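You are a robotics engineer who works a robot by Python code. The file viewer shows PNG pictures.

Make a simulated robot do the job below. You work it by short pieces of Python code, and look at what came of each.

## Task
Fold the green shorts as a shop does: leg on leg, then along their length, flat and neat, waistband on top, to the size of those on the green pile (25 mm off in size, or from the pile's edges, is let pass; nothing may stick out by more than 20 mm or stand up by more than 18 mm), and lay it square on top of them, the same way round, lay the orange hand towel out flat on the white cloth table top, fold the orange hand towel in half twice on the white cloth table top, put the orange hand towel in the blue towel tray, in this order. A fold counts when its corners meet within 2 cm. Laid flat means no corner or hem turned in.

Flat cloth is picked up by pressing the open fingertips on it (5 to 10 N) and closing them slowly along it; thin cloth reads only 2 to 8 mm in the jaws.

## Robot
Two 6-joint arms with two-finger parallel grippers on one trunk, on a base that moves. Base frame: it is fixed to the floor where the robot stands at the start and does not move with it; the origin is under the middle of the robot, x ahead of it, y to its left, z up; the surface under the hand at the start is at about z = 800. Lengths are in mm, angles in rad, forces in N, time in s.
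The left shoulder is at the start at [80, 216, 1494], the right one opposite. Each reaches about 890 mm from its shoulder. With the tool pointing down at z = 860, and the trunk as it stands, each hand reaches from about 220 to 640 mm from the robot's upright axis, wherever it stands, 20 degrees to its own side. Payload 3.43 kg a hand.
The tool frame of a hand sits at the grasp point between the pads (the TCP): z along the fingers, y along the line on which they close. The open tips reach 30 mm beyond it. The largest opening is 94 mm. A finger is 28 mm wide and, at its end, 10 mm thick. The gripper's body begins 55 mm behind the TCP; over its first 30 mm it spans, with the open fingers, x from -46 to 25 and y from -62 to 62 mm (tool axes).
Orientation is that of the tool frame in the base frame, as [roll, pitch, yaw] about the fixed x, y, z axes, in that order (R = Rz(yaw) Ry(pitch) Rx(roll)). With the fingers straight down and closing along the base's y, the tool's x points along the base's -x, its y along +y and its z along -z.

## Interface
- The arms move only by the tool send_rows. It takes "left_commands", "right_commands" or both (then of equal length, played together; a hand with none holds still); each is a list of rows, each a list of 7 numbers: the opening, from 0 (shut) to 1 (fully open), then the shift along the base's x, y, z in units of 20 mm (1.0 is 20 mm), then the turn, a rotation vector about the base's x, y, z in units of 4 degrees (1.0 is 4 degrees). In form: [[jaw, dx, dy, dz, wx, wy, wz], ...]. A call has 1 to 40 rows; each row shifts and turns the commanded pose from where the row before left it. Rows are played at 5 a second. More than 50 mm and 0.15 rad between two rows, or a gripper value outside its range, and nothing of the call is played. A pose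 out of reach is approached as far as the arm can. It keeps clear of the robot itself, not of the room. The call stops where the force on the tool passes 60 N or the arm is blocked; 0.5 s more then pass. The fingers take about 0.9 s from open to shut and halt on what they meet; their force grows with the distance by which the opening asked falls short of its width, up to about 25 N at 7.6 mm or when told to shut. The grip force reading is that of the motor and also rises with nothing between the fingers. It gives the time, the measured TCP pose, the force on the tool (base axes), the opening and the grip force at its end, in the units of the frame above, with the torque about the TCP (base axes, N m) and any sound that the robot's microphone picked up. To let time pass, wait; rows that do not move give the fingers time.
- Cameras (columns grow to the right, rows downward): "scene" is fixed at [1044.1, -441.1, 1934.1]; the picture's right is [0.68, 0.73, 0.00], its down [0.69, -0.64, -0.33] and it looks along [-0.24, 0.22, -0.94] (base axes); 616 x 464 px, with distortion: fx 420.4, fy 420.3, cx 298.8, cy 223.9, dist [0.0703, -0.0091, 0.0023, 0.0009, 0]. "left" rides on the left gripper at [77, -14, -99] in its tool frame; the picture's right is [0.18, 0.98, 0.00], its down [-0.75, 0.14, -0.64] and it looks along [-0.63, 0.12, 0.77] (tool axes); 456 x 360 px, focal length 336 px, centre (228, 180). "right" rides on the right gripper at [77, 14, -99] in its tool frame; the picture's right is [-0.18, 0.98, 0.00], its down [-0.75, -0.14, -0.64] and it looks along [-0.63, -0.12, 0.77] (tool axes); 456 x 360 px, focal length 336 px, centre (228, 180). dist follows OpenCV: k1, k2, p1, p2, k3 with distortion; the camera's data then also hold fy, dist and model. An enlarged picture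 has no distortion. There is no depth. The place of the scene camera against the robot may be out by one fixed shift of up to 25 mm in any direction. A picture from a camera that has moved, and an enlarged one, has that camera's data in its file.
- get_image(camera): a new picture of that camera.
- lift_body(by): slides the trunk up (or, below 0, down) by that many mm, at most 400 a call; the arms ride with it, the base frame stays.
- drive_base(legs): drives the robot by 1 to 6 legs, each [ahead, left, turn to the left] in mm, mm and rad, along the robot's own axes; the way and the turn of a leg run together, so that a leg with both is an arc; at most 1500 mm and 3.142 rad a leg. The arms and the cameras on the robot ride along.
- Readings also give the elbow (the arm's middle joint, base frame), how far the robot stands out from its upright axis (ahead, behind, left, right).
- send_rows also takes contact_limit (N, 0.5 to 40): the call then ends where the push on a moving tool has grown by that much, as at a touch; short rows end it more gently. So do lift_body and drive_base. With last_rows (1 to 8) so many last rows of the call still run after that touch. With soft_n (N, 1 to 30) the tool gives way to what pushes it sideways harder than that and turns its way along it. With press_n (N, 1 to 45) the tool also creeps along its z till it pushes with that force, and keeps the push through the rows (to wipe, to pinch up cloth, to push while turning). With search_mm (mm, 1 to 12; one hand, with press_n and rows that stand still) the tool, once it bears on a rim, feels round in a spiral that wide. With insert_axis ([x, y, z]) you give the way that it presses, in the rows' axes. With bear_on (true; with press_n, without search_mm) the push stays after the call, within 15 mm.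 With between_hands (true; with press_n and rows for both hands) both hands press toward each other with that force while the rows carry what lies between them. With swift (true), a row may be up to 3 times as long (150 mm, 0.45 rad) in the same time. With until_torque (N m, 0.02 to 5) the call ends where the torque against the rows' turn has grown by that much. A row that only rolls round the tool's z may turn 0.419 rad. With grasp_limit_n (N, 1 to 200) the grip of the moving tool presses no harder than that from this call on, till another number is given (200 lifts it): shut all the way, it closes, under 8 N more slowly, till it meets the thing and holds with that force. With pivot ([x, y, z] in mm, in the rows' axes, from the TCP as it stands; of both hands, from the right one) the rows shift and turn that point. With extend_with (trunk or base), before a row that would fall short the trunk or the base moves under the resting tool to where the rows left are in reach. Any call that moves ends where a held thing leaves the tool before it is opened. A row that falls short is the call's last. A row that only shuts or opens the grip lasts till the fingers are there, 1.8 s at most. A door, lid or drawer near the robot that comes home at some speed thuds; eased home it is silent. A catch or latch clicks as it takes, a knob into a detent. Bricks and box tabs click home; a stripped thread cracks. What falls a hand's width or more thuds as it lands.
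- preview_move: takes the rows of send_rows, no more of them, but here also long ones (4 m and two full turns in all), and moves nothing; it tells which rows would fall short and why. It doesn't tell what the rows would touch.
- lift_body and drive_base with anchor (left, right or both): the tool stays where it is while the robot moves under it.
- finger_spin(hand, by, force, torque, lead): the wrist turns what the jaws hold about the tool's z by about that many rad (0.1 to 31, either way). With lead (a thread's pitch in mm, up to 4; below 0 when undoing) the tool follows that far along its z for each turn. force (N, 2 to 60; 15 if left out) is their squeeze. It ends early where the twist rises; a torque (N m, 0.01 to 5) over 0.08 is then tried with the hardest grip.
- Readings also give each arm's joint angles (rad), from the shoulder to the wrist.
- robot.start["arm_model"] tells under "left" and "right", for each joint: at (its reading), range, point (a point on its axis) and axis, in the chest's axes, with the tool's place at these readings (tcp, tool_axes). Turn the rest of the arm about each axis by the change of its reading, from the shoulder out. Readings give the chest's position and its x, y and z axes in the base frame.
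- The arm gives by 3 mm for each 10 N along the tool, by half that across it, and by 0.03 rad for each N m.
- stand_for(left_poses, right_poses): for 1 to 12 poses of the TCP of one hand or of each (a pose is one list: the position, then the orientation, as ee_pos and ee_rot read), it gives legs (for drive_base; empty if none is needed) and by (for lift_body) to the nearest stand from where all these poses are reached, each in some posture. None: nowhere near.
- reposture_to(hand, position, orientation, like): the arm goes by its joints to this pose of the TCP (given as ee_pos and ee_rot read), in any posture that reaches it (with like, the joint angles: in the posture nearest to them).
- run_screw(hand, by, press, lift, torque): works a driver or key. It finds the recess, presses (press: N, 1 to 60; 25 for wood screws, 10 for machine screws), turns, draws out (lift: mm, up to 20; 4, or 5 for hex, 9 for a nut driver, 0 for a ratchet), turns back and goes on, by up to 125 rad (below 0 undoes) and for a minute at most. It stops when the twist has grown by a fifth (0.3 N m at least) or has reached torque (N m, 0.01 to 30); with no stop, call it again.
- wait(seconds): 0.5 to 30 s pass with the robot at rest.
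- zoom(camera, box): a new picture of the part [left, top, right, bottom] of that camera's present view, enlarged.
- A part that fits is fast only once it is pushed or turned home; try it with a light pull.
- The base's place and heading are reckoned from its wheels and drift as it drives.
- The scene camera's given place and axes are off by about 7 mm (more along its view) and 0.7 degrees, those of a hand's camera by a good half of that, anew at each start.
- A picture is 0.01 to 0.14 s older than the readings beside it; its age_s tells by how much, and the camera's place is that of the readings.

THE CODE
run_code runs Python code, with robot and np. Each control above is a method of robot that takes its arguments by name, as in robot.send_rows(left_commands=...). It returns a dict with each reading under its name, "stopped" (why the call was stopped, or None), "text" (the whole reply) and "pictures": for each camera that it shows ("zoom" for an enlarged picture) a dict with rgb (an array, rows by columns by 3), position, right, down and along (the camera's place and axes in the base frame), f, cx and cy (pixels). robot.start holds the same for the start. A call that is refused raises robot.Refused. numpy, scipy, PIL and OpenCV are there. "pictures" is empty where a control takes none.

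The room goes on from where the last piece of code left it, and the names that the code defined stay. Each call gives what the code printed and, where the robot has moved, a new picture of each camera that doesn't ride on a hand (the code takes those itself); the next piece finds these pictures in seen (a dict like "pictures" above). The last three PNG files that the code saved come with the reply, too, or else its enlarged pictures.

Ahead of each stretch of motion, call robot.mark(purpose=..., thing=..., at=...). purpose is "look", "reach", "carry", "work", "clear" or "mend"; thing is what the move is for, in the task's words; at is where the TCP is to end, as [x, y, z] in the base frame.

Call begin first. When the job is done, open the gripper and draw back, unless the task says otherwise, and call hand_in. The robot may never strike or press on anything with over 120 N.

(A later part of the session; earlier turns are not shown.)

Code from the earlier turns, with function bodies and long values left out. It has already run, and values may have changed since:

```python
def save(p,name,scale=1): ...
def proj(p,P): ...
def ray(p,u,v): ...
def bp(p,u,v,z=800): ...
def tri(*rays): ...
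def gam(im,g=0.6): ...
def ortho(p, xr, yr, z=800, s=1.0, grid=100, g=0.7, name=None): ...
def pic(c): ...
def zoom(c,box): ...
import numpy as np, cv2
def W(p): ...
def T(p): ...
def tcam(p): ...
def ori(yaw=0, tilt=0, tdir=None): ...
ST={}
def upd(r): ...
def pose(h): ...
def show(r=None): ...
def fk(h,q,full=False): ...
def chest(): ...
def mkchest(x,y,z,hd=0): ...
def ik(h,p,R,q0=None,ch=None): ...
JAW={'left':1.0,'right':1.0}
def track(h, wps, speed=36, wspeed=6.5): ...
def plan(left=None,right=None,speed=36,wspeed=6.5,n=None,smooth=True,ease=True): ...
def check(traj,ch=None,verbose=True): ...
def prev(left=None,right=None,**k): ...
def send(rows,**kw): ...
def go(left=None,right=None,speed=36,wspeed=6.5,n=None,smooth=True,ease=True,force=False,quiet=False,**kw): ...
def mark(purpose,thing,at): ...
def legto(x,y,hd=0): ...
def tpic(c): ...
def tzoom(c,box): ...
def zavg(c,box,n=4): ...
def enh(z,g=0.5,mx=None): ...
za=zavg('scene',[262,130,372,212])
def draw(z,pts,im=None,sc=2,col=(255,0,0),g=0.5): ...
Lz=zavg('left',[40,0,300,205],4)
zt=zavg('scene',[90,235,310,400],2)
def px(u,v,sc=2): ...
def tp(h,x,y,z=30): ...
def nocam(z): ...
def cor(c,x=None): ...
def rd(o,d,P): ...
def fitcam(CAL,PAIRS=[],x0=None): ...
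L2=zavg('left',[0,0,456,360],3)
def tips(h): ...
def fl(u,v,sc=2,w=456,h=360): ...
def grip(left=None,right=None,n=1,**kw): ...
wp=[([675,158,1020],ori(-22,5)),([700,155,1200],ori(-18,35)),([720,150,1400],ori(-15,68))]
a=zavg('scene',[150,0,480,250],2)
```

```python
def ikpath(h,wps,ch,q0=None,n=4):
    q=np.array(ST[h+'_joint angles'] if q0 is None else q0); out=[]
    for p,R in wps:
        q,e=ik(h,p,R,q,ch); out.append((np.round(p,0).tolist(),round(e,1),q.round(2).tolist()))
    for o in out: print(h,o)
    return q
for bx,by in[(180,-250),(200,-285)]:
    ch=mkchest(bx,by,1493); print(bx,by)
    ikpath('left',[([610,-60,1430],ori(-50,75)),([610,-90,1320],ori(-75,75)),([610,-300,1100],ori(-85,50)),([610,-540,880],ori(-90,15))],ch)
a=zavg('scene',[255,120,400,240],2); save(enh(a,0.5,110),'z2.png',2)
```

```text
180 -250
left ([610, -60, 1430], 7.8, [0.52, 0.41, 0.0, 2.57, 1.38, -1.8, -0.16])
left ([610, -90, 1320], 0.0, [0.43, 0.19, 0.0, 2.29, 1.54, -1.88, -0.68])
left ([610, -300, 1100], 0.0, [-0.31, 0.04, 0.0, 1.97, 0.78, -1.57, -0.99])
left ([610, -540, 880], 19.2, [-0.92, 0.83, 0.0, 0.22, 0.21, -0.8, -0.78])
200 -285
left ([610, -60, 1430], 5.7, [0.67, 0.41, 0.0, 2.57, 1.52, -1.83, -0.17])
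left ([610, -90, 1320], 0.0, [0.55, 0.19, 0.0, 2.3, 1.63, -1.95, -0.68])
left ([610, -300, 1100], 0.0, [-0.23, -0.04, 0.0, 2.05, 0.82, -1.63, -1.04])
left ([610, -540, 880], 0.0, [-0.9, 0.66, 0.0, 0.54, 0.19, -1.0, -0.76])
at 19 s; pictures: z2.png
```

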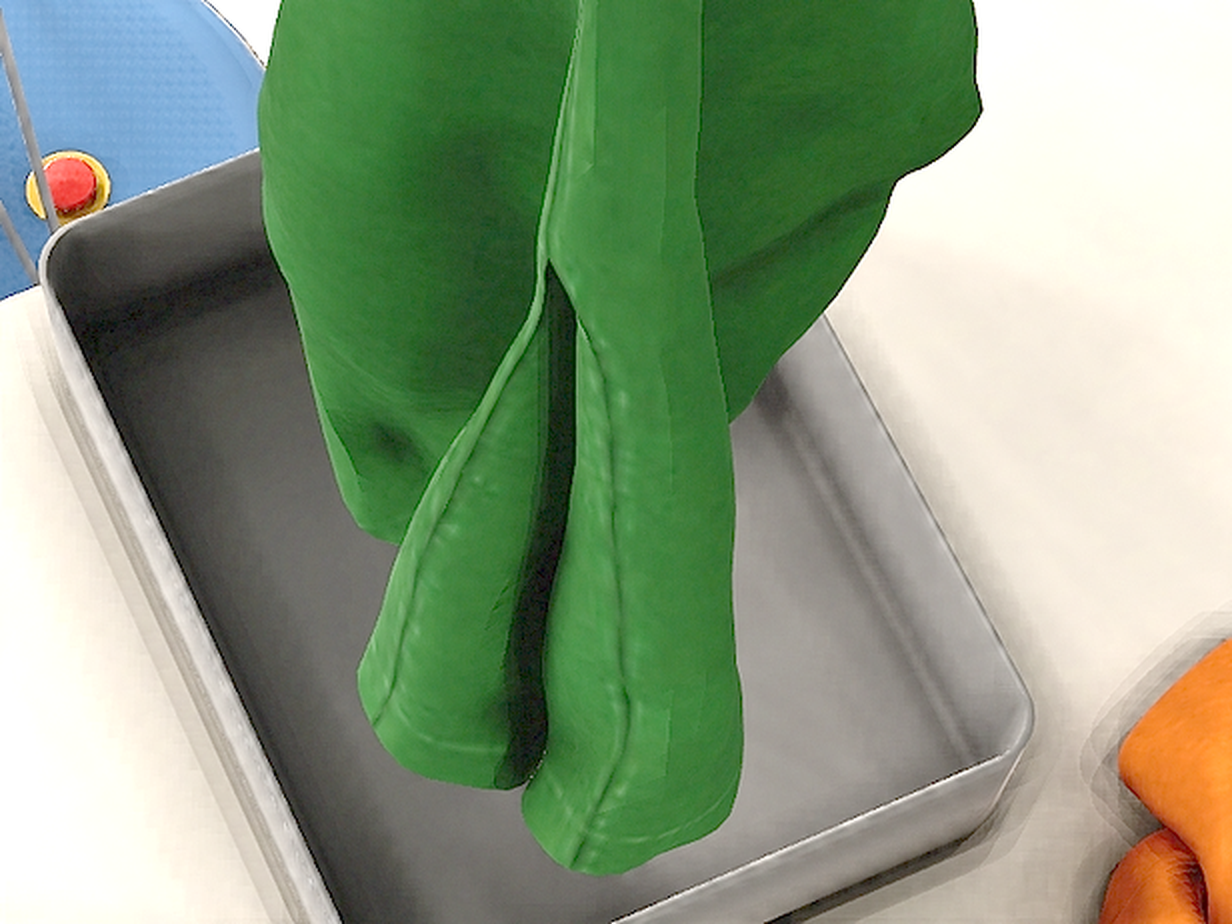

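```python
mark('carry','green shorts',[800,-114,1402])
r=upd(robot.drive_base(legs=[legto(200,-285,0)])); show(r)
wp=[([640,-80,1385],ori(-50,74)),([605,-95,1310],ori(-72,74)),([605,-300,1100],ori(-85,50)),([605,-530,885],ori(-90,15))]
prev(left=wp,speed=30)
```

```text
left [ 801.5 -121.7 1401.7] z [ 0.9  -0.23 -0.38] yaw -14.7 w 9.3 gf 24.0 F [ 0.3  0.2 -2.1] q [0.021, 0.483, 0.0, 2.347, 0.262, -1.656, -0.086]
right [ 749.7 -758.3 1196.5] z [ 0.36 -0.34 -0.87] yaw -44.3 w 94.0 gf 0.1 F [-0.5 -1.  -0.4] q [0.426, 0.407, 0.0, 1.958, -0.18, -1.866, 0.258]
base [ 204. -294.] 0.1 chest z 1493.4 t 21.4
left n 31 maxerr 0.0 at 27 qend [-0.9   0.51  0.    0.82  0.18 -1.13 -0.74] maxdq 0.2
31 rows; every row is in reach
at 23 s; pictures: scene
```

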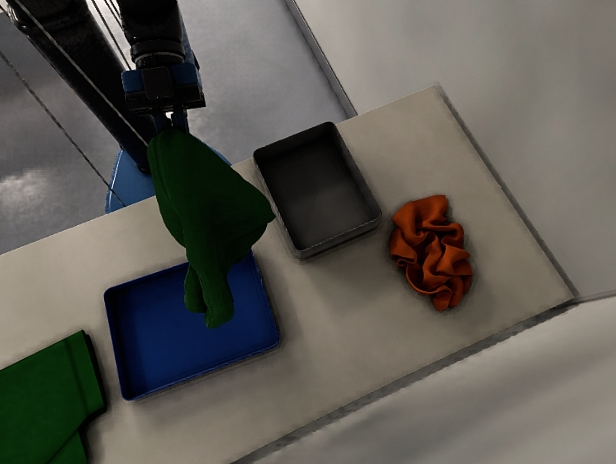

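```python
mark('carry','green shorts',[605,-530,885])
go(left=[([640,-85,1390],ori(-50,74)),([600,-110,1300],ori(-72,72))],speed=30)
a=zavg('scene',[60,40,340,250],2); save(enh(a,0.5,130),'z2.png',2)
```

```text
left [ 598.8 -106.5 1302. ] z [ 0.29 -0.9  -0.31] yaw -71.9 w 9.3 gf 23.4 F [ 0.1 -0.6 -2.2] q [0.548, 0.105, 0.0, 2.375, 1.557, -1.958, -0.7]
right [ 749.5 -755.3 1198.7] z [ 0.36 -0.35 -0.87] yaw -44.3 w 94.0 gf 0.1 F [ 0.2 -1.   0.7] q [0.426, 0.407, 0.0, 1.958, -0.18, -1.866, 0.258]
base [ 204. -293.] 0.1 chest z 1493.6 t 26.3
at 26 s; pictures: scene, z2.png
```

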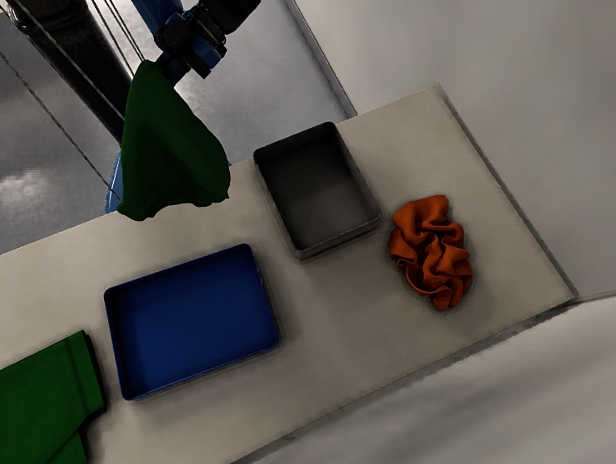

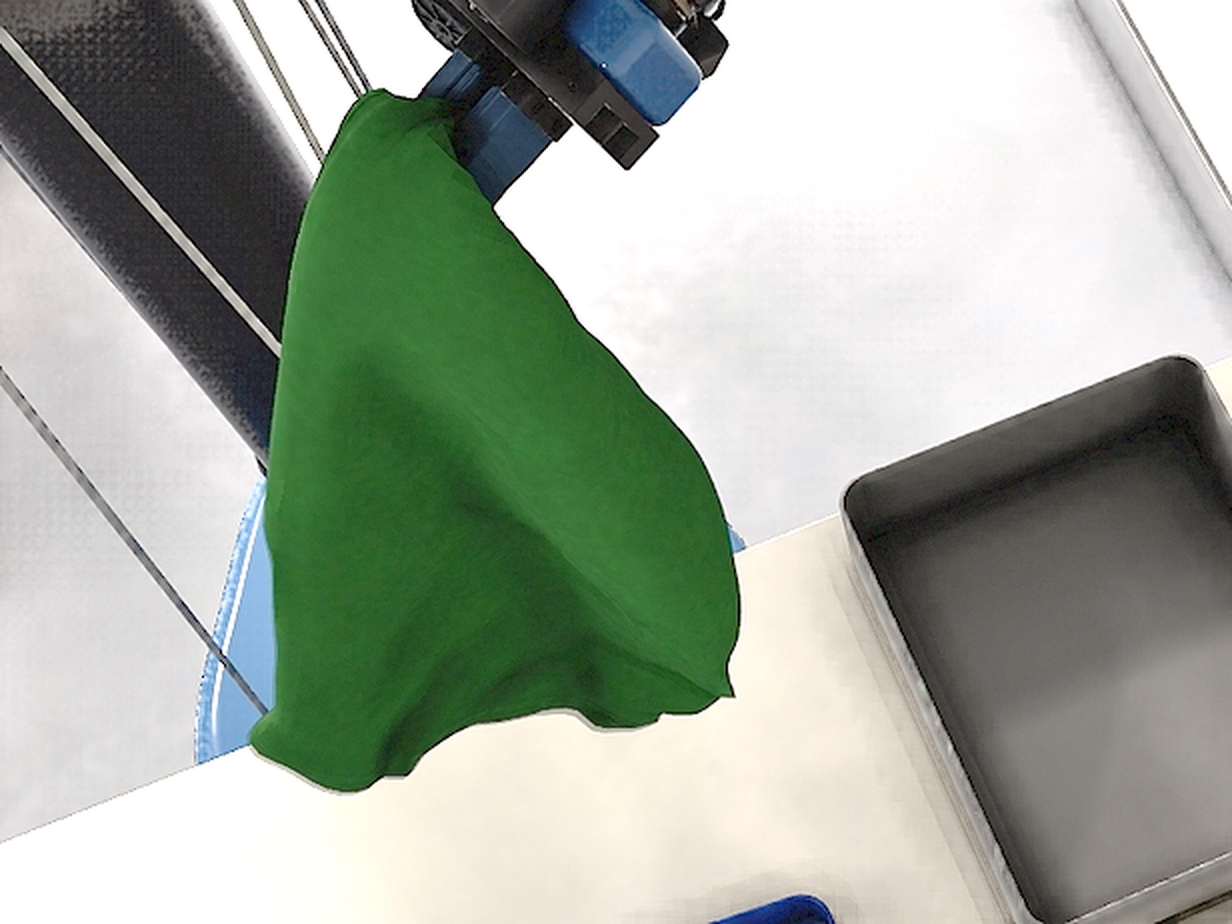

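```python
mark('carry','green shorts',[612,-545,885])
go(left=[([612,-130,1200],ori(-78,62)),([612,-330,1030],ori(-88,40)),([612,-545,885],ori(-90,15))],speed=28)
a=zavg('scene',[0,120,260,315],2); save(enh(a,0.5,130),'z2.png',2)
a=zavg('left',[0,0,456,360],2); save(enh(a,0.5)[::-1,::-1],'z1.png',2)
```

```text
left [ 611.6 -546.7  884.4] z [ 0.01 -0.26 -0.96] yaw -89.8 w 9.3 gf 23.2 F [0.3 0.7 0. ] q [-0.904, 0.611, 0.0, 0.641, 0.187, -1.045, -0.749]
right [ 749.6 -755.  1197.8] z [ 0.36 -0.35 -0.87] yaw -44.3 w 94.0 gf 0.0 F [-0.3  0.1  0.1] q [0.426, 0.407, 0.0, 1.958, -0.18, -1.864, 0.258]
base [ 204. -294.] 0.1 chest z 1493.5 t 32.6
at 34 s; pictures: scene, z2.png, z1.png
```

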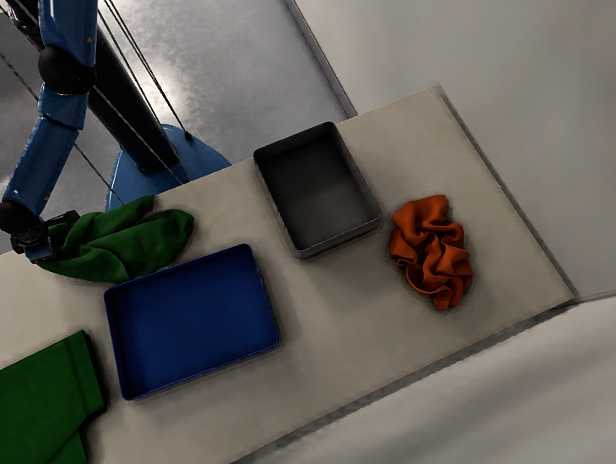

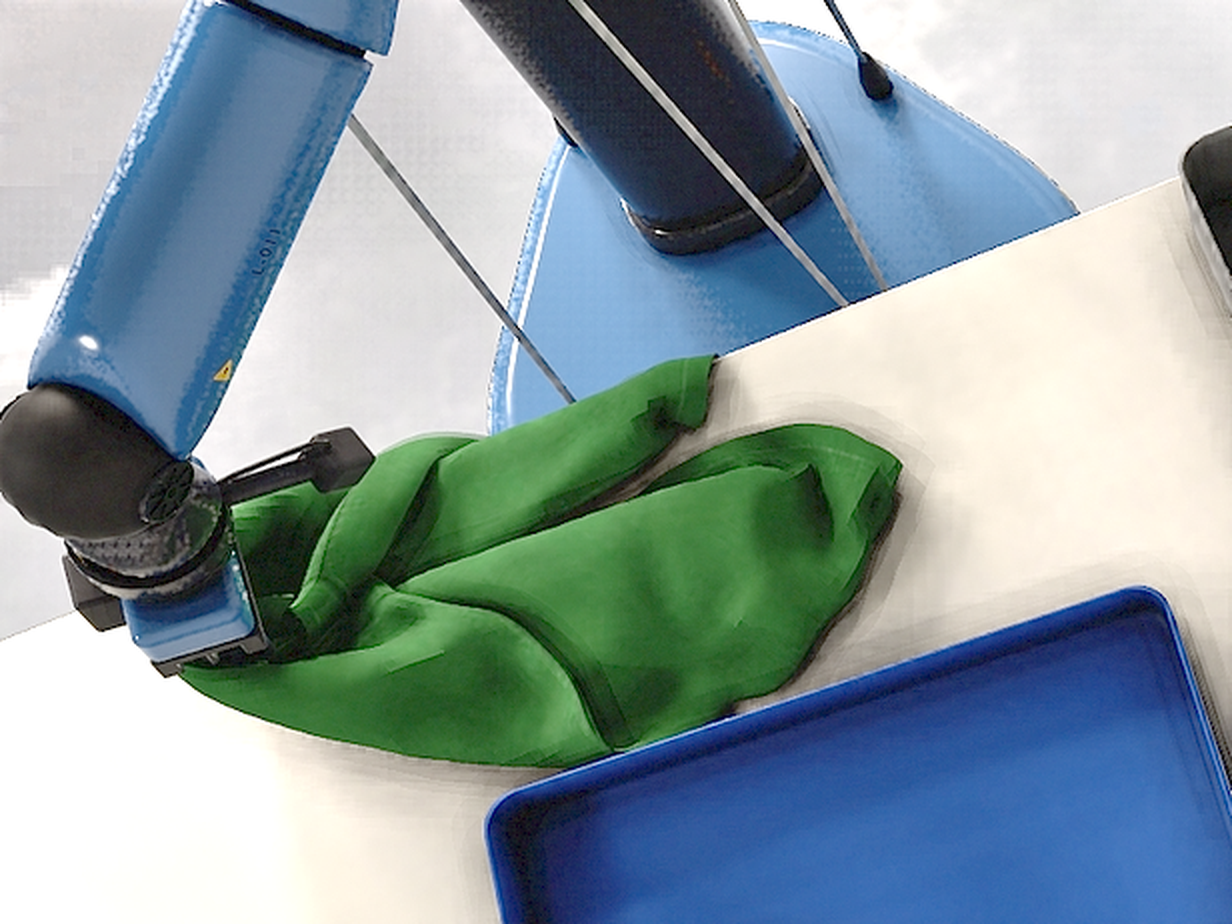

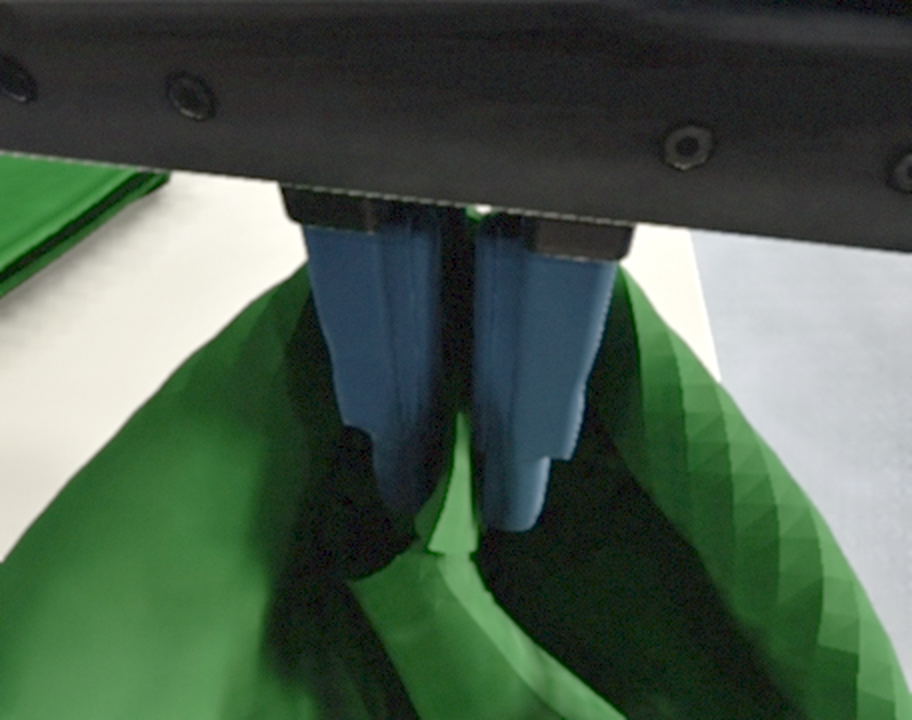

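```python
mark('clear','green shorts',[660,-300,1050])
go(left=[([612,-548,868],None,0),([612,-548,868],None,0.45)],n=4,ease=False,quiet=True)
go(left=[([614,-535,980],ori(-85,8),0.6),([680,-290,1050],ori(-50,0),0.6)])
a=zavg('scene',[0,150,230,323],2); save(enh(a,0.5,130),'z2.png',2)
L3=zavg('left',[0,0,456,360],2); save(enh(L3,0.5)[::-1,::-1],'z1.png',2)
```

```text
left [ 678.3 -289.2 1047.6] z [-0.01  0.   -1.  ] yaw -49.7 w 56.9 gf 0.1 F [ 0.1  1.  -0.6] q [-0.494, 0.304, 0.0, 1.681, 0.0, -1.991, -0.382]
right [ 749.5 -754.7 1198.1] z [ 0.36 -0.35 -0.87] yaw -44.3 w 94.0 gf 0.1 F [-0.4 -0.3 -0.1] q [0.426, 0.407, 0.0, 1.958, -0.18, -1.866, 0.258]
base [ 204. -293.] 0.1 chest z 1493.5 t 38.8
at 39 s; pictures: scene, z2.png, z1.png
```

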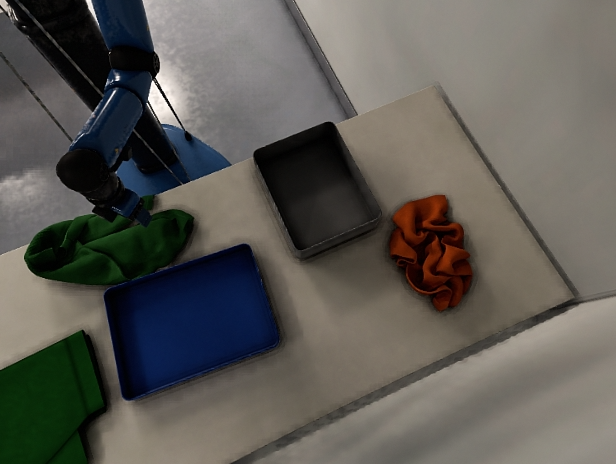

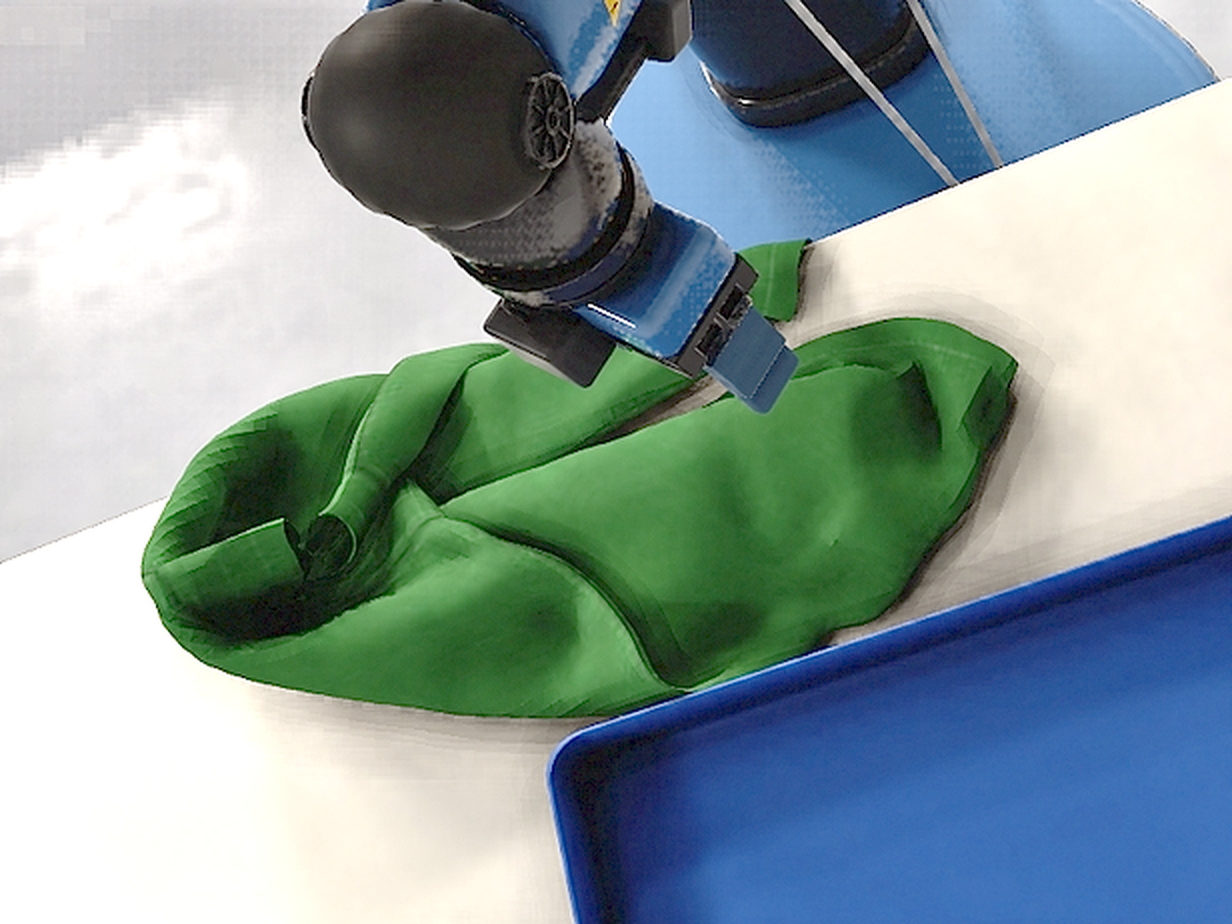

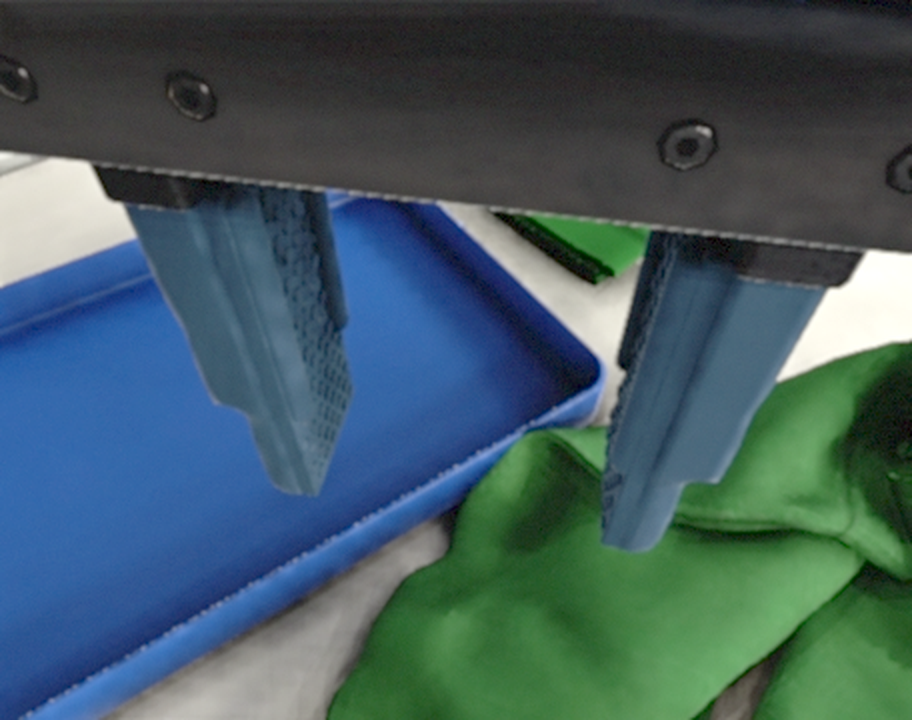

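```python
def line2(a,b): 
    d=(b-a)[:2]; d/=np.linalg.norm(d); return a[:2],d
Zt=cor(zt)
for z in(830,840,850,860,870):
    n1,n2=bp(Zt,*px(120,293),z),bp(Zt,*px(845,52),z)
    a,d=line2(n1,n2); nn=np.array([-d[1],d[0]])
    h=[bp(L3,*fl(30,712),z),bp(L3,*fl(540,420),z)]
    r1,r2=bp(Zt,*px(80,345),z),bp(Zt,*px(186,885),z); a2,d2=line2(r1,r2); n2_=np.array([-d2[1],d2[0]])
    h2=[bp(L3,*fl(450,212),z),bp(L3,*fl(595,355),z)]
    print(z,[round((x[:2]-a)@nn,1) for x in h],[round((x[:2]-a2)@n2_,1) for x in h2])
for z in (850,):
    print([bp(Zt,*px(*uv),z).round(0) for uv in[(120,293),(845,52),(895,75),(1060,585),(1030,630),(245,915),(186,885),(80,345)]])
zb=zavg('scene',[235,110,435,260],2); save(enh(zb,0.5),'z1.png',2)
zl=zavg('scene',[115,195,175,240],2); save(draw(cor(zl),tips('left')),'z2.png')
```

```text
830 [np.float64(-11.9), np.float64(-9.2)] [np.float64(-15.0), np.float64(-12.8)]
840 [np.float64(-3.7), np.float64(-1.1)] [np.float64(-11.8), np.float64(-9.7)]
850 [np.float64(4.4), np.float64(7.0)] [np.float64(-8.7), np.float64(-6.6)]
860 [np.float64(12.6), np.float64(15.1)] [np.float64(-5.5), np.float64(-3.6)]
870 [np.float64(20.8), np.float64(23.2)] [np.float64(-2.4), np.float64(-0.5)]
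[array([ 753., -432.,  850.]), array([786., -93., 850.]), array([806., -76., 850.]), array([1047., -100.,  850.]), array([1059., -119.,  850.]), array([1026., -460.,  850.]), array([1005., -479.,  850.]), array([ 768., -455.,  850.])]
at 39 s; pictures: z1.png, z2.png
```

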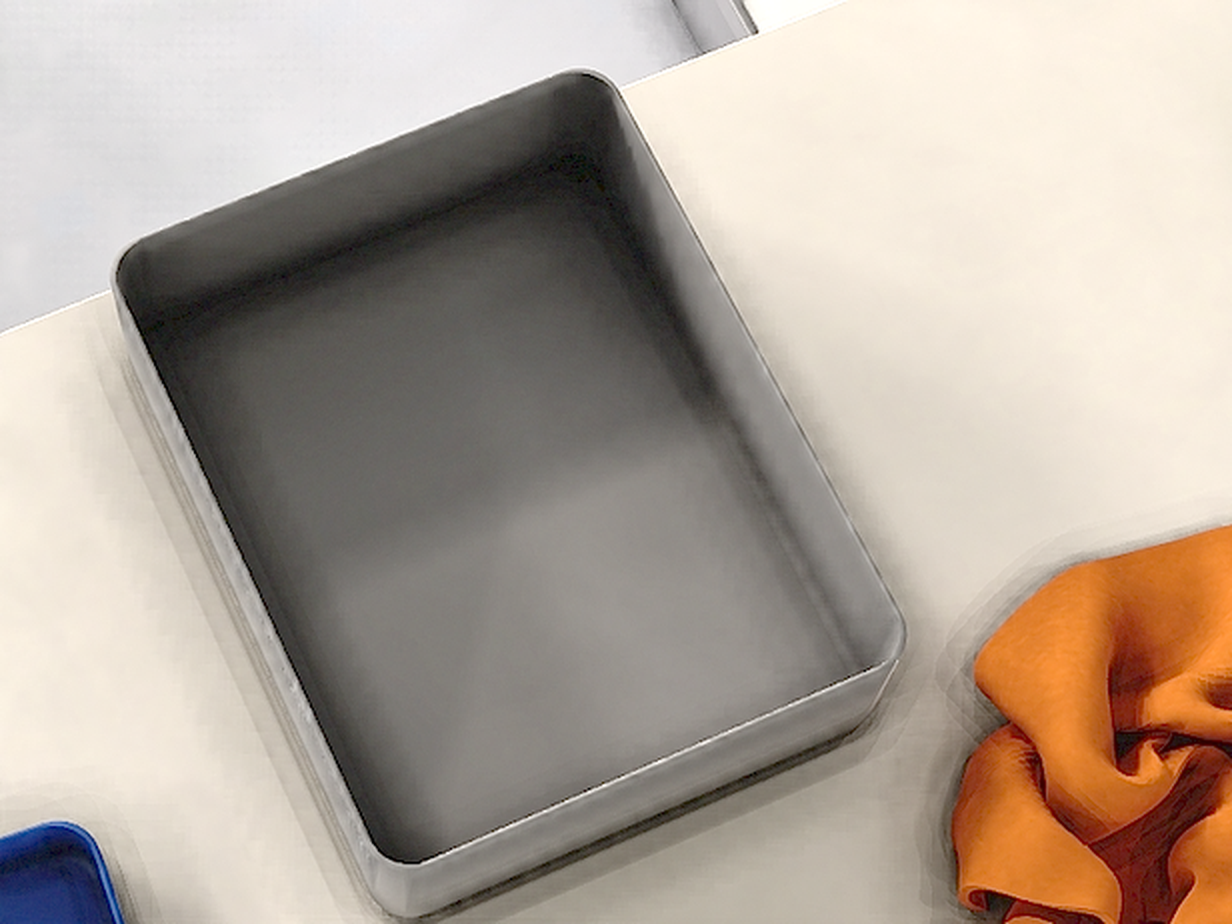

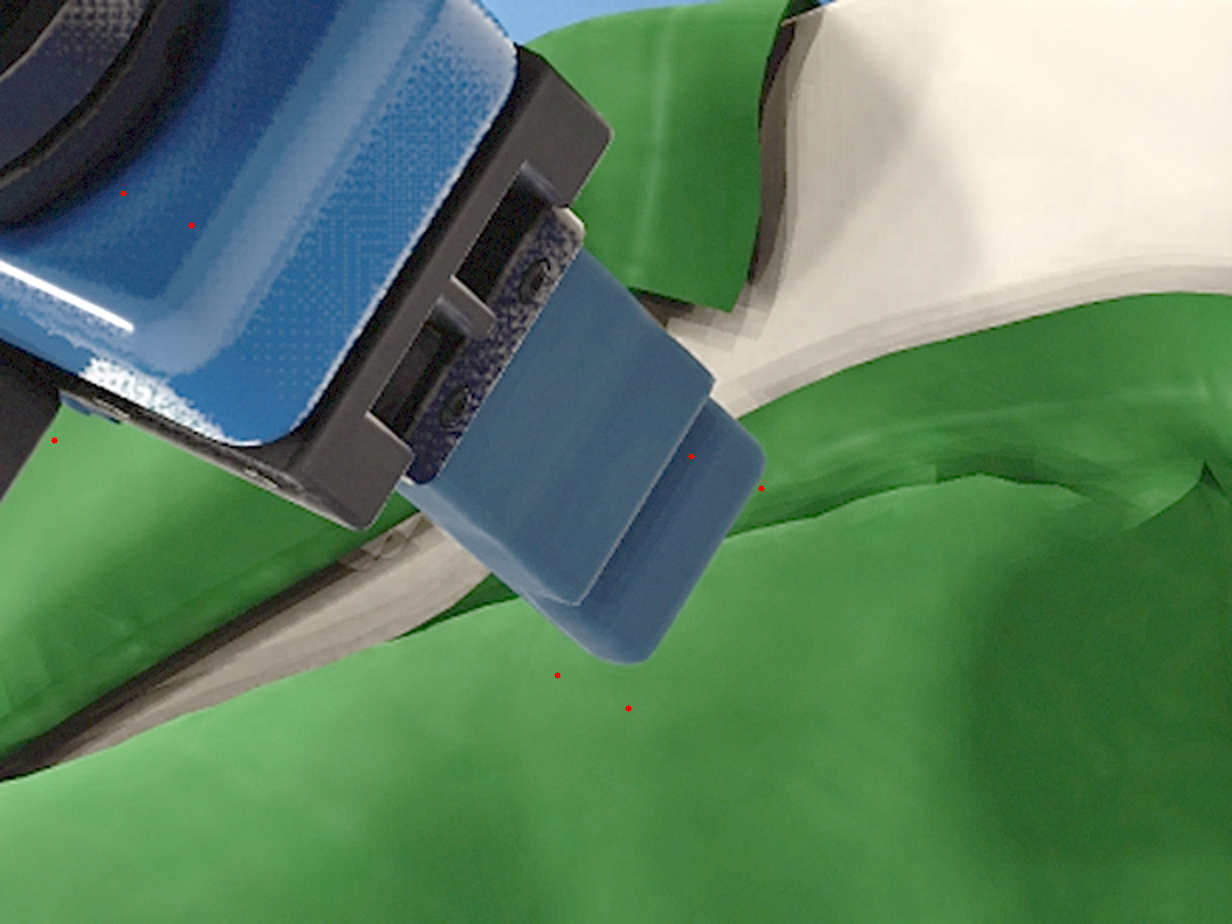

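```python
print([bp(cor(zb),*px(*uv),885).round(0) for uv in[(140,238),(565,70),(620,88),(903,620),(885,662),(425,860),(375,850),(113,285)]])
mark('reach','blue towel tray',[927,-88,850])
r=upd(robot.lift_body(by=-120)); show(r)
Rt=ori(-5.7,22)
wl=[([800,-190,965],ori(-25,14),0.5),([908,-86,915],Rt,0.45)]
wr=[([820,-580,1010],ori(-20,25),0.6),([868,-465,915],Rt,0.45)]
prev(wl,wr)
go(wl,wr)
Lh=zavg('left',[0,0,456,360],2); Rh=zavg('right',[0,0,456,360],2)
save(np.hstack([enh(Lh,0.5)[::-1,::-1],enh(Rh,0.5)[::-1,::-1]]),'z1.png',1.5)
zl=zavg('scene',[60,200,310,388],2); save(draw(cor(zl),tips('left')+tips('right')),'z2.png')
```

```text
[array([562.,  50., 885.]), array([564., 261., 885.]), array([583., 279., 885.]), array([867., 272., 885.]), array([880., 256., 885.]), array([877.,  44., 885.]), array([865.,  27., 885.]), array([579.,  30., 885.])]
left [ 679.7 -287.8  929. ] z [-0.01  0.   -1.  ] yaw -49.9 w 56.9 gf 0.2 F [-0.2 -0.1 -0.2] q [-0.494, 0.305, 0.0, 1.684, 0.0, -1.995, -0.382]
right [ 748.1 -755.  1077.7] z [ 0.36 -0.35 -0.87] yaw -44.3 w 94.0 gf 0.1 F [-0.2  0.3 -0.7] q [0.426, 0.407, 0.0, 1.958, -0.18, -1.866, 0.258]
base [ 204. -293.] 0.1 chest z 1373.3 t 40.8
left n 12 maxerr 0.0 at 8 qend [-0.01  0.58  0.    1.15  0.04 -1.35 -0.1 ] maxdq 0.1
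right n 12 maxerr 0.0 at 10 qend [-0.1   0.45  0.    1.36 -0.08 -1.44  0.2 ] maxdq 0.09
12 rows; every row is in reach
left [908.7 -86.1 915.7] z [ 0.37 -0.04 -0.93] yaw -5.8 w 43.0 gf 0.1 F [ 0.9  0.8 -0.4] q [-0.005, 0.576, 0.0, 1.164, 0.037, -1.356, -0.101]
right [ 868.6 -465.3  917.3] z [ 0.37 -0.04 -0.93] yaw -6.0 w 42.6 gf 0.0 F [-0.3  0.2  0.4] q [-0.098, 0.452, 0.0, 1.372, -0.082, -1.449, 0.201]
base [ 204. -293.] 0.1 chest z 1373.3 t 45.2
at 45 s; pictures: scene, z1.png, z2.png
```

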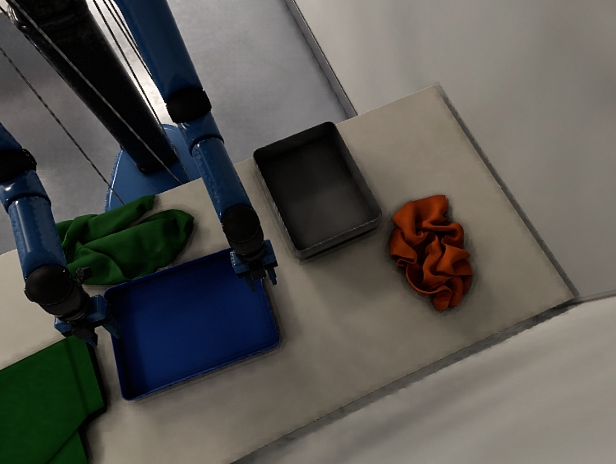

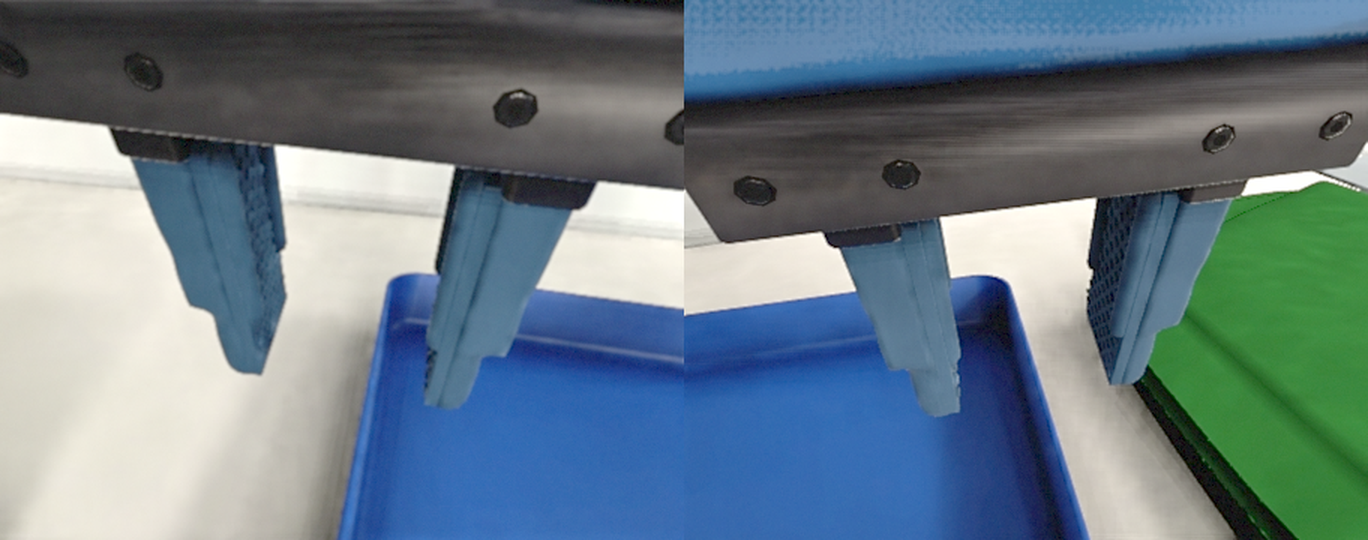

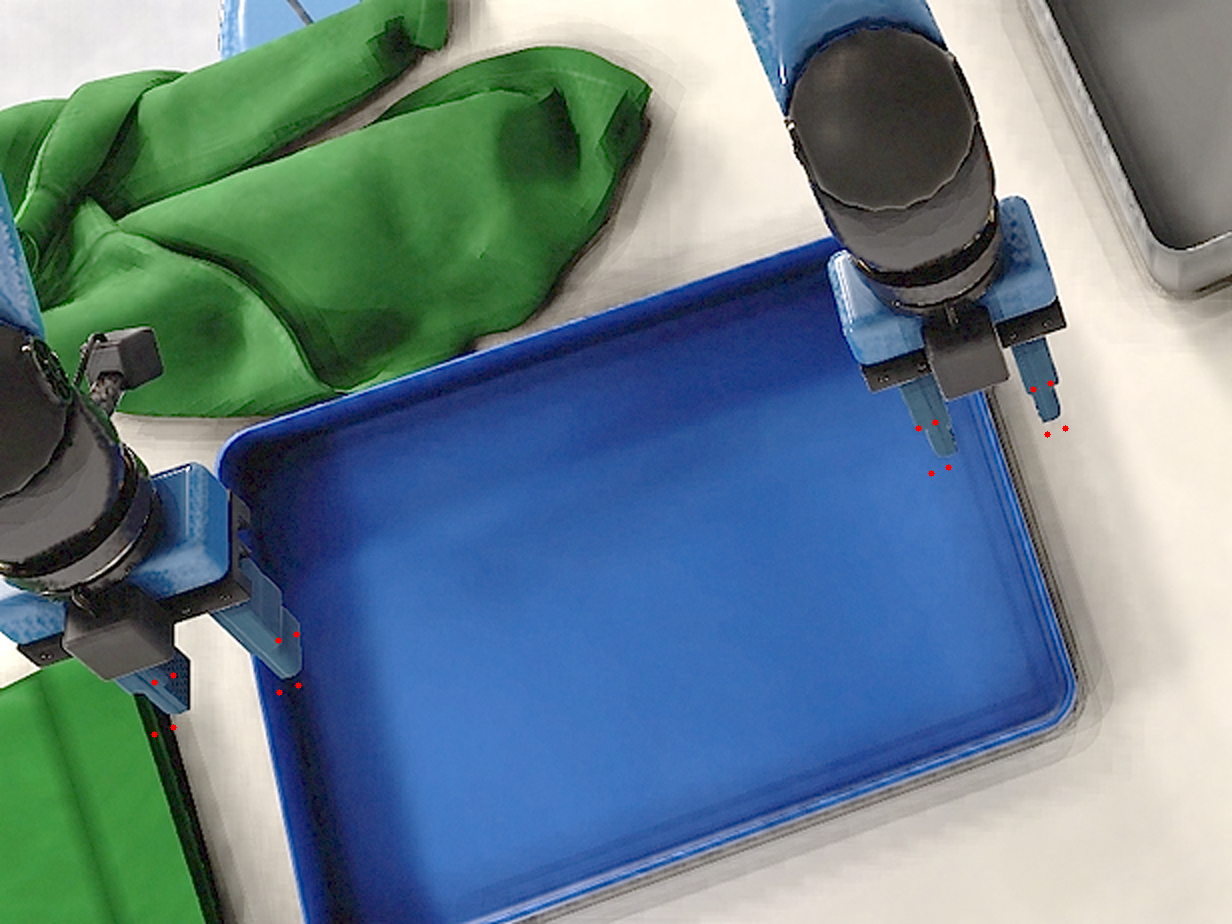

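```python
mark('reach','blue towel tray',[925,-88,850])
r=go([([922,-88.5,852],Rt)],[([884.5,-465,852],Rt)],speed=18)
if not r['stopped']:
    za_=zavg('scene',[225,250,305,310],2); zb_=zavg('scene',[65,300,145,360],2)
    save(np.hstack([draw(cor(zb_),tips('right'),sc=1),draw(cor(za_),tips('left'),sc=1)]),'z2.png')
    TL,TR=tips('left'),tips('right')
    grip(0,0,n=2)
```

```text
left [919.8 -89.2 852.3] z [ 0.37 -0.04 -0.93] yaw -5.8 w 43.0 gf 0.0 F [-1.   0.1  0.3] q [-0.01, 0.639, 0.0, 0.853, 0.038, -1.108, -0.106]
right [ 883.7 -466.7  851.8] z [ 0.38 -0.03 -0.93] yaw -5.4 w 42.6 gf 0.0 F [ 0.2 -0.3  0.7] q [-0.089, 0.494, 0.0, 1.098, -0.072, -1.211, 0.202]
base [ 204. -293.] 0.1 chest z 1373.2 t 46.8
left [919.4 -85.8 851. ] z [ 0.37 -0.03 -0.93] yaw -5.5 w 2.9 gf 25.4 F [1.3 8.  0.6] q [-0.007, 0.642, 0.0, 0.845, 0.035, -1.103, -0.106]
right [ 883.2 -470.1  850.7] z [ 0.37 -0.04 -0.93] yaw -5.7 w 2.5 gf 24.9 F [-0.8 -9.   1.4] q [-0.084, 0.494, 0.0, 1.098, -0.077, -1.215, 0.201]
base [ 204. -293.] 0.1 chest z 1373.3 t 47.9
at 48 s; pictures: scene, z2.png
```

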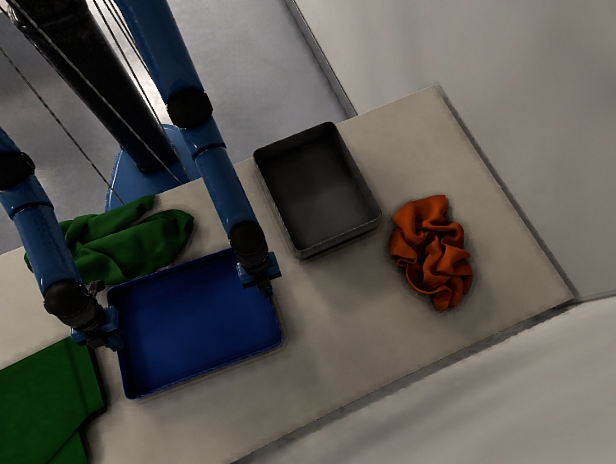

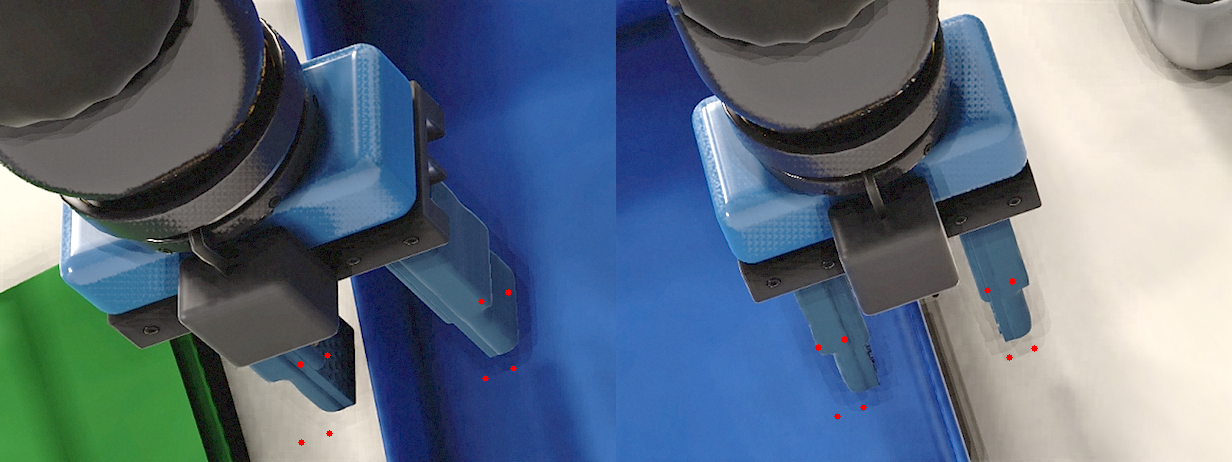

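```python
TRAY0=dict(left=np.array([922,-88.5,851.]),right=np.array([885,-473,851.]))   # home, base frame as reckoned now
mark('carry','blue towel tray',[722,395,940])
pl,_=pose('left'); pr,_=pose('right')
R0=ori(0,22)
c=(pl+pr)/2; hw=np.linalg.norm(pl-pr)/2+3
def two(c,yaw,tilt=22,hw=hw):
    d=np.array([-np.sin(np.radians(yaw)),np.cos(np.radians(yaw)),0])*hw
    return (np.array(c)+d,ori(yaw,tilt)),(np.array(c)-d,ori(yaw,tilt))
ws=[two(c+[0,0,70],-5.5),two([850,-240,975],-3.5),two([735,-130,985],-1)]
wl=[w[0] for w in ws]; wr=[w[1] for w in ws]
prev(wl,wr,speed=25)
r=go(wl,wr,speed=25)
```

```text
left n 15 maxerr 0.0 at 3 qend [ 0.36  0.24  0.    1.92  0.14 -1.8  -0.32] maxdq 0.12
right n 15 maxerr 0.0 at 0 qend [-0.46  0.26  0.    1.89 -0.18 -1.8   0.41] maxdq 0.09
15 rows; every row is in reach
left [737.3  64.6 984.1] z [ 0.38 -0.01 -0.93] yaw -0.9 w 2.9 gf 24.7 F [ 0.9  2.4 -2.4] q [0.361, 0.23, 0.0, 1.93, 0.148, -1.799, -0.321]
right [ 732.2 -323.9  986.1] z [ 0.37 -0.   -0.93] yaw -0.8 w 2.5 gf 24.8 F [-1.  -2.8 -2.1] q [-0.464, 0.258, 0.0, 1.894, -0.18, -1.801, 0.412]
base [ 204. -293.] 0.1 chest z 1372.9 t 51.4
at 51 s; pictures: scene
```

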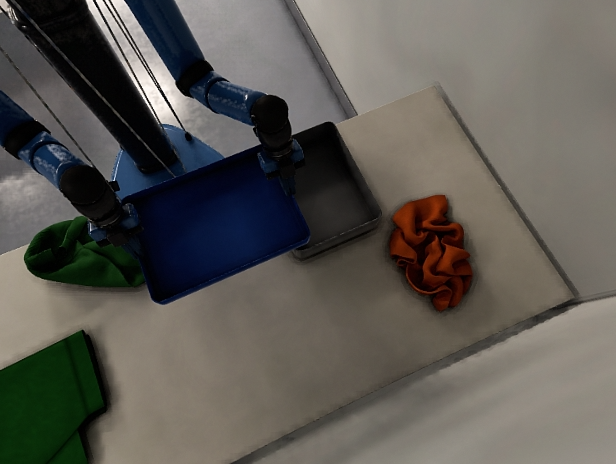

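```python
hw=194.3
ws=[two([712,190,975],0,hw=hw),two([712,190,938],0,hw=hw)]
wl=[w[0] for w in ws]; wr=[w[1] for w in ws]
prev(wl,wr,speed=28)
```

```text
left n 15 maxerr 0.0 at 12 qend [ 0.92  0.7   0.    1.02  0.3  -1.48 -0.91] maxdq 0.1
right n 15 maxerr 0.0 at 11 qend [-0.96  0.84  0.    0.74 -0.32 -1.37  1.  ] maxdq 0.14
15 rows; right hand would fall short: row 14 (row 14: the arm would meet the robot's body; short by 14.0 mm and 0.0 rad; no clear posture reaches the last pose from here; it does with the base 0.0 mm ahead and 100.0 to the left; it does with the tool turned by [0.227, -0.07, 0.105] rad about the base axes; with extend_with the robot looks for a place from which the rows are in reach)
at 51 s; pictures: scene
```

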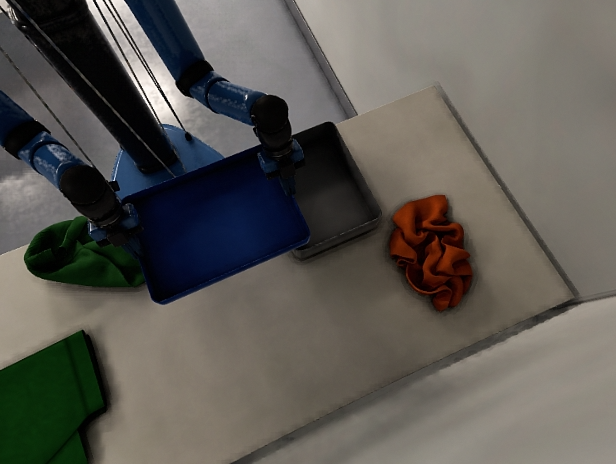

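```python
mark('carry','blue towel tray',[718,392,936])
r=upd(robot.drive_base(legs=[legto(204,-185,0)])); show(r)
ws=[two([718,198,960],0,hw=hw)]
wl=[w[0] for w in ws]; wr=[w[1] for w in ws]
prev(wl,wr,speed=28)
r=go(wl,wr,speed=28)
a=zavg('scene',[220,70,450,243],2); save(enh(a,0.5),'z2.png',2)
```

```text
left [739.6 172.6 982.5] z [ 0.37 -0.01 -0.93] yaw -1.2 w 2.9 gf 25.5 F [ 0.8  3.2 -2. ] q [0.36, 0.23, 0.0, 1.929, 0.147, -1.798, -0.323]
right [ 730.9 -214.4  984.7] z [ 0.38 -0.01 -0.93] yaw -1.1 w 2.5 gf 25.4 F [-0.7 -3.4 -1.2] q [-0.464, 0.257, 0.0, 1.892, -0.18, -1.799, 0.414]
base [ 209. -188.] 0.1 chest z 1371.9 t 53.1
left n 10 maxerr 0.0 at 5 qend [ 0.79  0.47  0.    1.48  0.27 -1.67 -0.72] maxdq 0.07
right n 10 maxerr 0.0 at 0 qend [-0.85  0.56  0.    1.33 -0.28 -1.63  0.79] maxdq 0.08
10 rows; every row is in reach
left [720.3 391.4 961.2] z [ 0.38 -0.   -0.93] yaw -0.2 w 2.9 gf 25.4 F [-0.2 -1.5 -2.6] q [0.791, 0.475, 0.0, 1.477, 0.276, -1.669, -0.728]
right [719.3   4.3 961.1] z [ 0.38  0.   -0.93] yaw -0.1 w 2.5 gf 25.7 F [-0.7  2.  -1.4] q [-0.848, 0.567, 0.0, 1.319, -0.286, -1.62, 0.798]
base [ 209. -188.] 0.1 chest z 1373.9 t 55.5
at 55 s; pictures: scene, z2.png
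```

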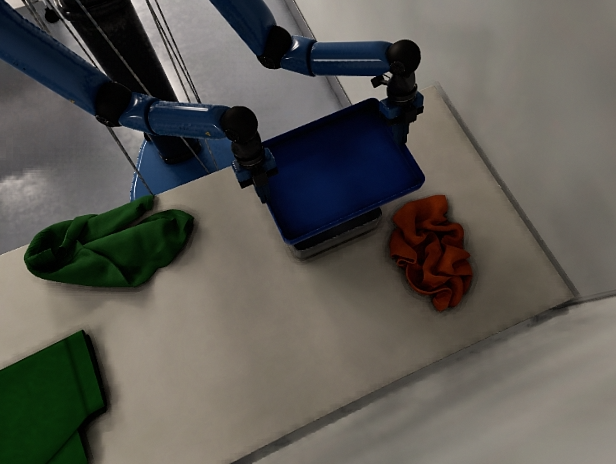

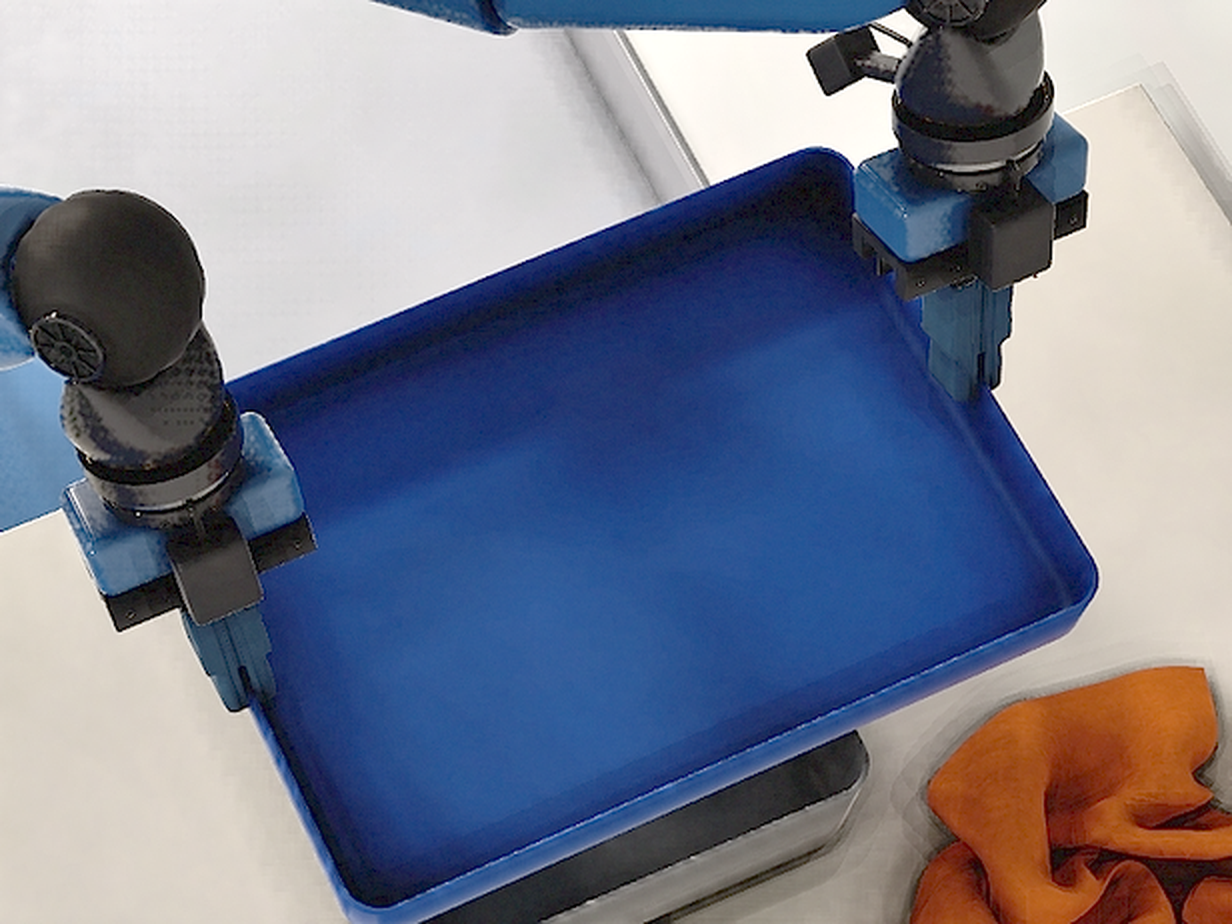

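```python
ws=[two([722,187,950],0,hw=193.5),two([722,187,915],0,hw=193.5)]
r=go([w[0] for w in ws],[w[1] for w in ws],speed=5,ease=False,smooth=False,contact_limit=4)
```

```text
STOPPED: stopped in row 8 (right hand): the force on the tool changed by as much as was asked; the commanded pose now lies on the row's line, as far along as the tool got
left [720.1 378.7 938.4] z [ 0.38  0.   -0.93] yaw 0.2 w 2.9 gf 25.1 F [ 0.6 -1.6 -2. ] q [0.77, 0.435, 0.0, 1.468, 0.262, -1.614, -0.717]
right [721.7  -7.7 936.7] z [ 0.38  0.   -0.93] yaw 0.2 w 2.5 gf 25.2 F [ 0.3  1.5 -3.1] q [-0.827, 0.532, 0.0, 1.304, -0.276, -1.564, 0.787]
base [ 209. -189.] 0.1 chest z 1372.5 t 57.5
at 58 s; pictures: scene
```

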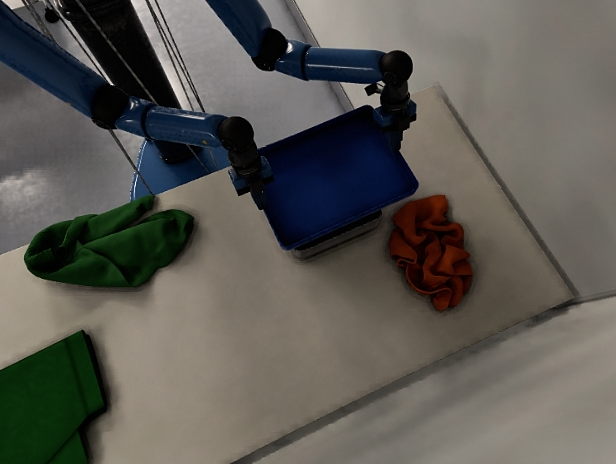

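```python
Sa=zavg('scene',[15,205,125,288],4); save(enh(Sa,0.55,100),'z1.png',2)
Sb=zavg('scene',[40,222,100,267],4); save(enh(Sb,0.5,100),'z2.png',2)
Sc=zavg('scene',[10,160,210,310],3); 
im=ortho(cor(dict(Sc,rgb=enh(Sc,0.55,110))),(480,800),(-660,-100),830,2.2,grid=50,g=1,name='o.png')
```

```text
at 58 s; pictures: z1.png, z2.png, o.png
```

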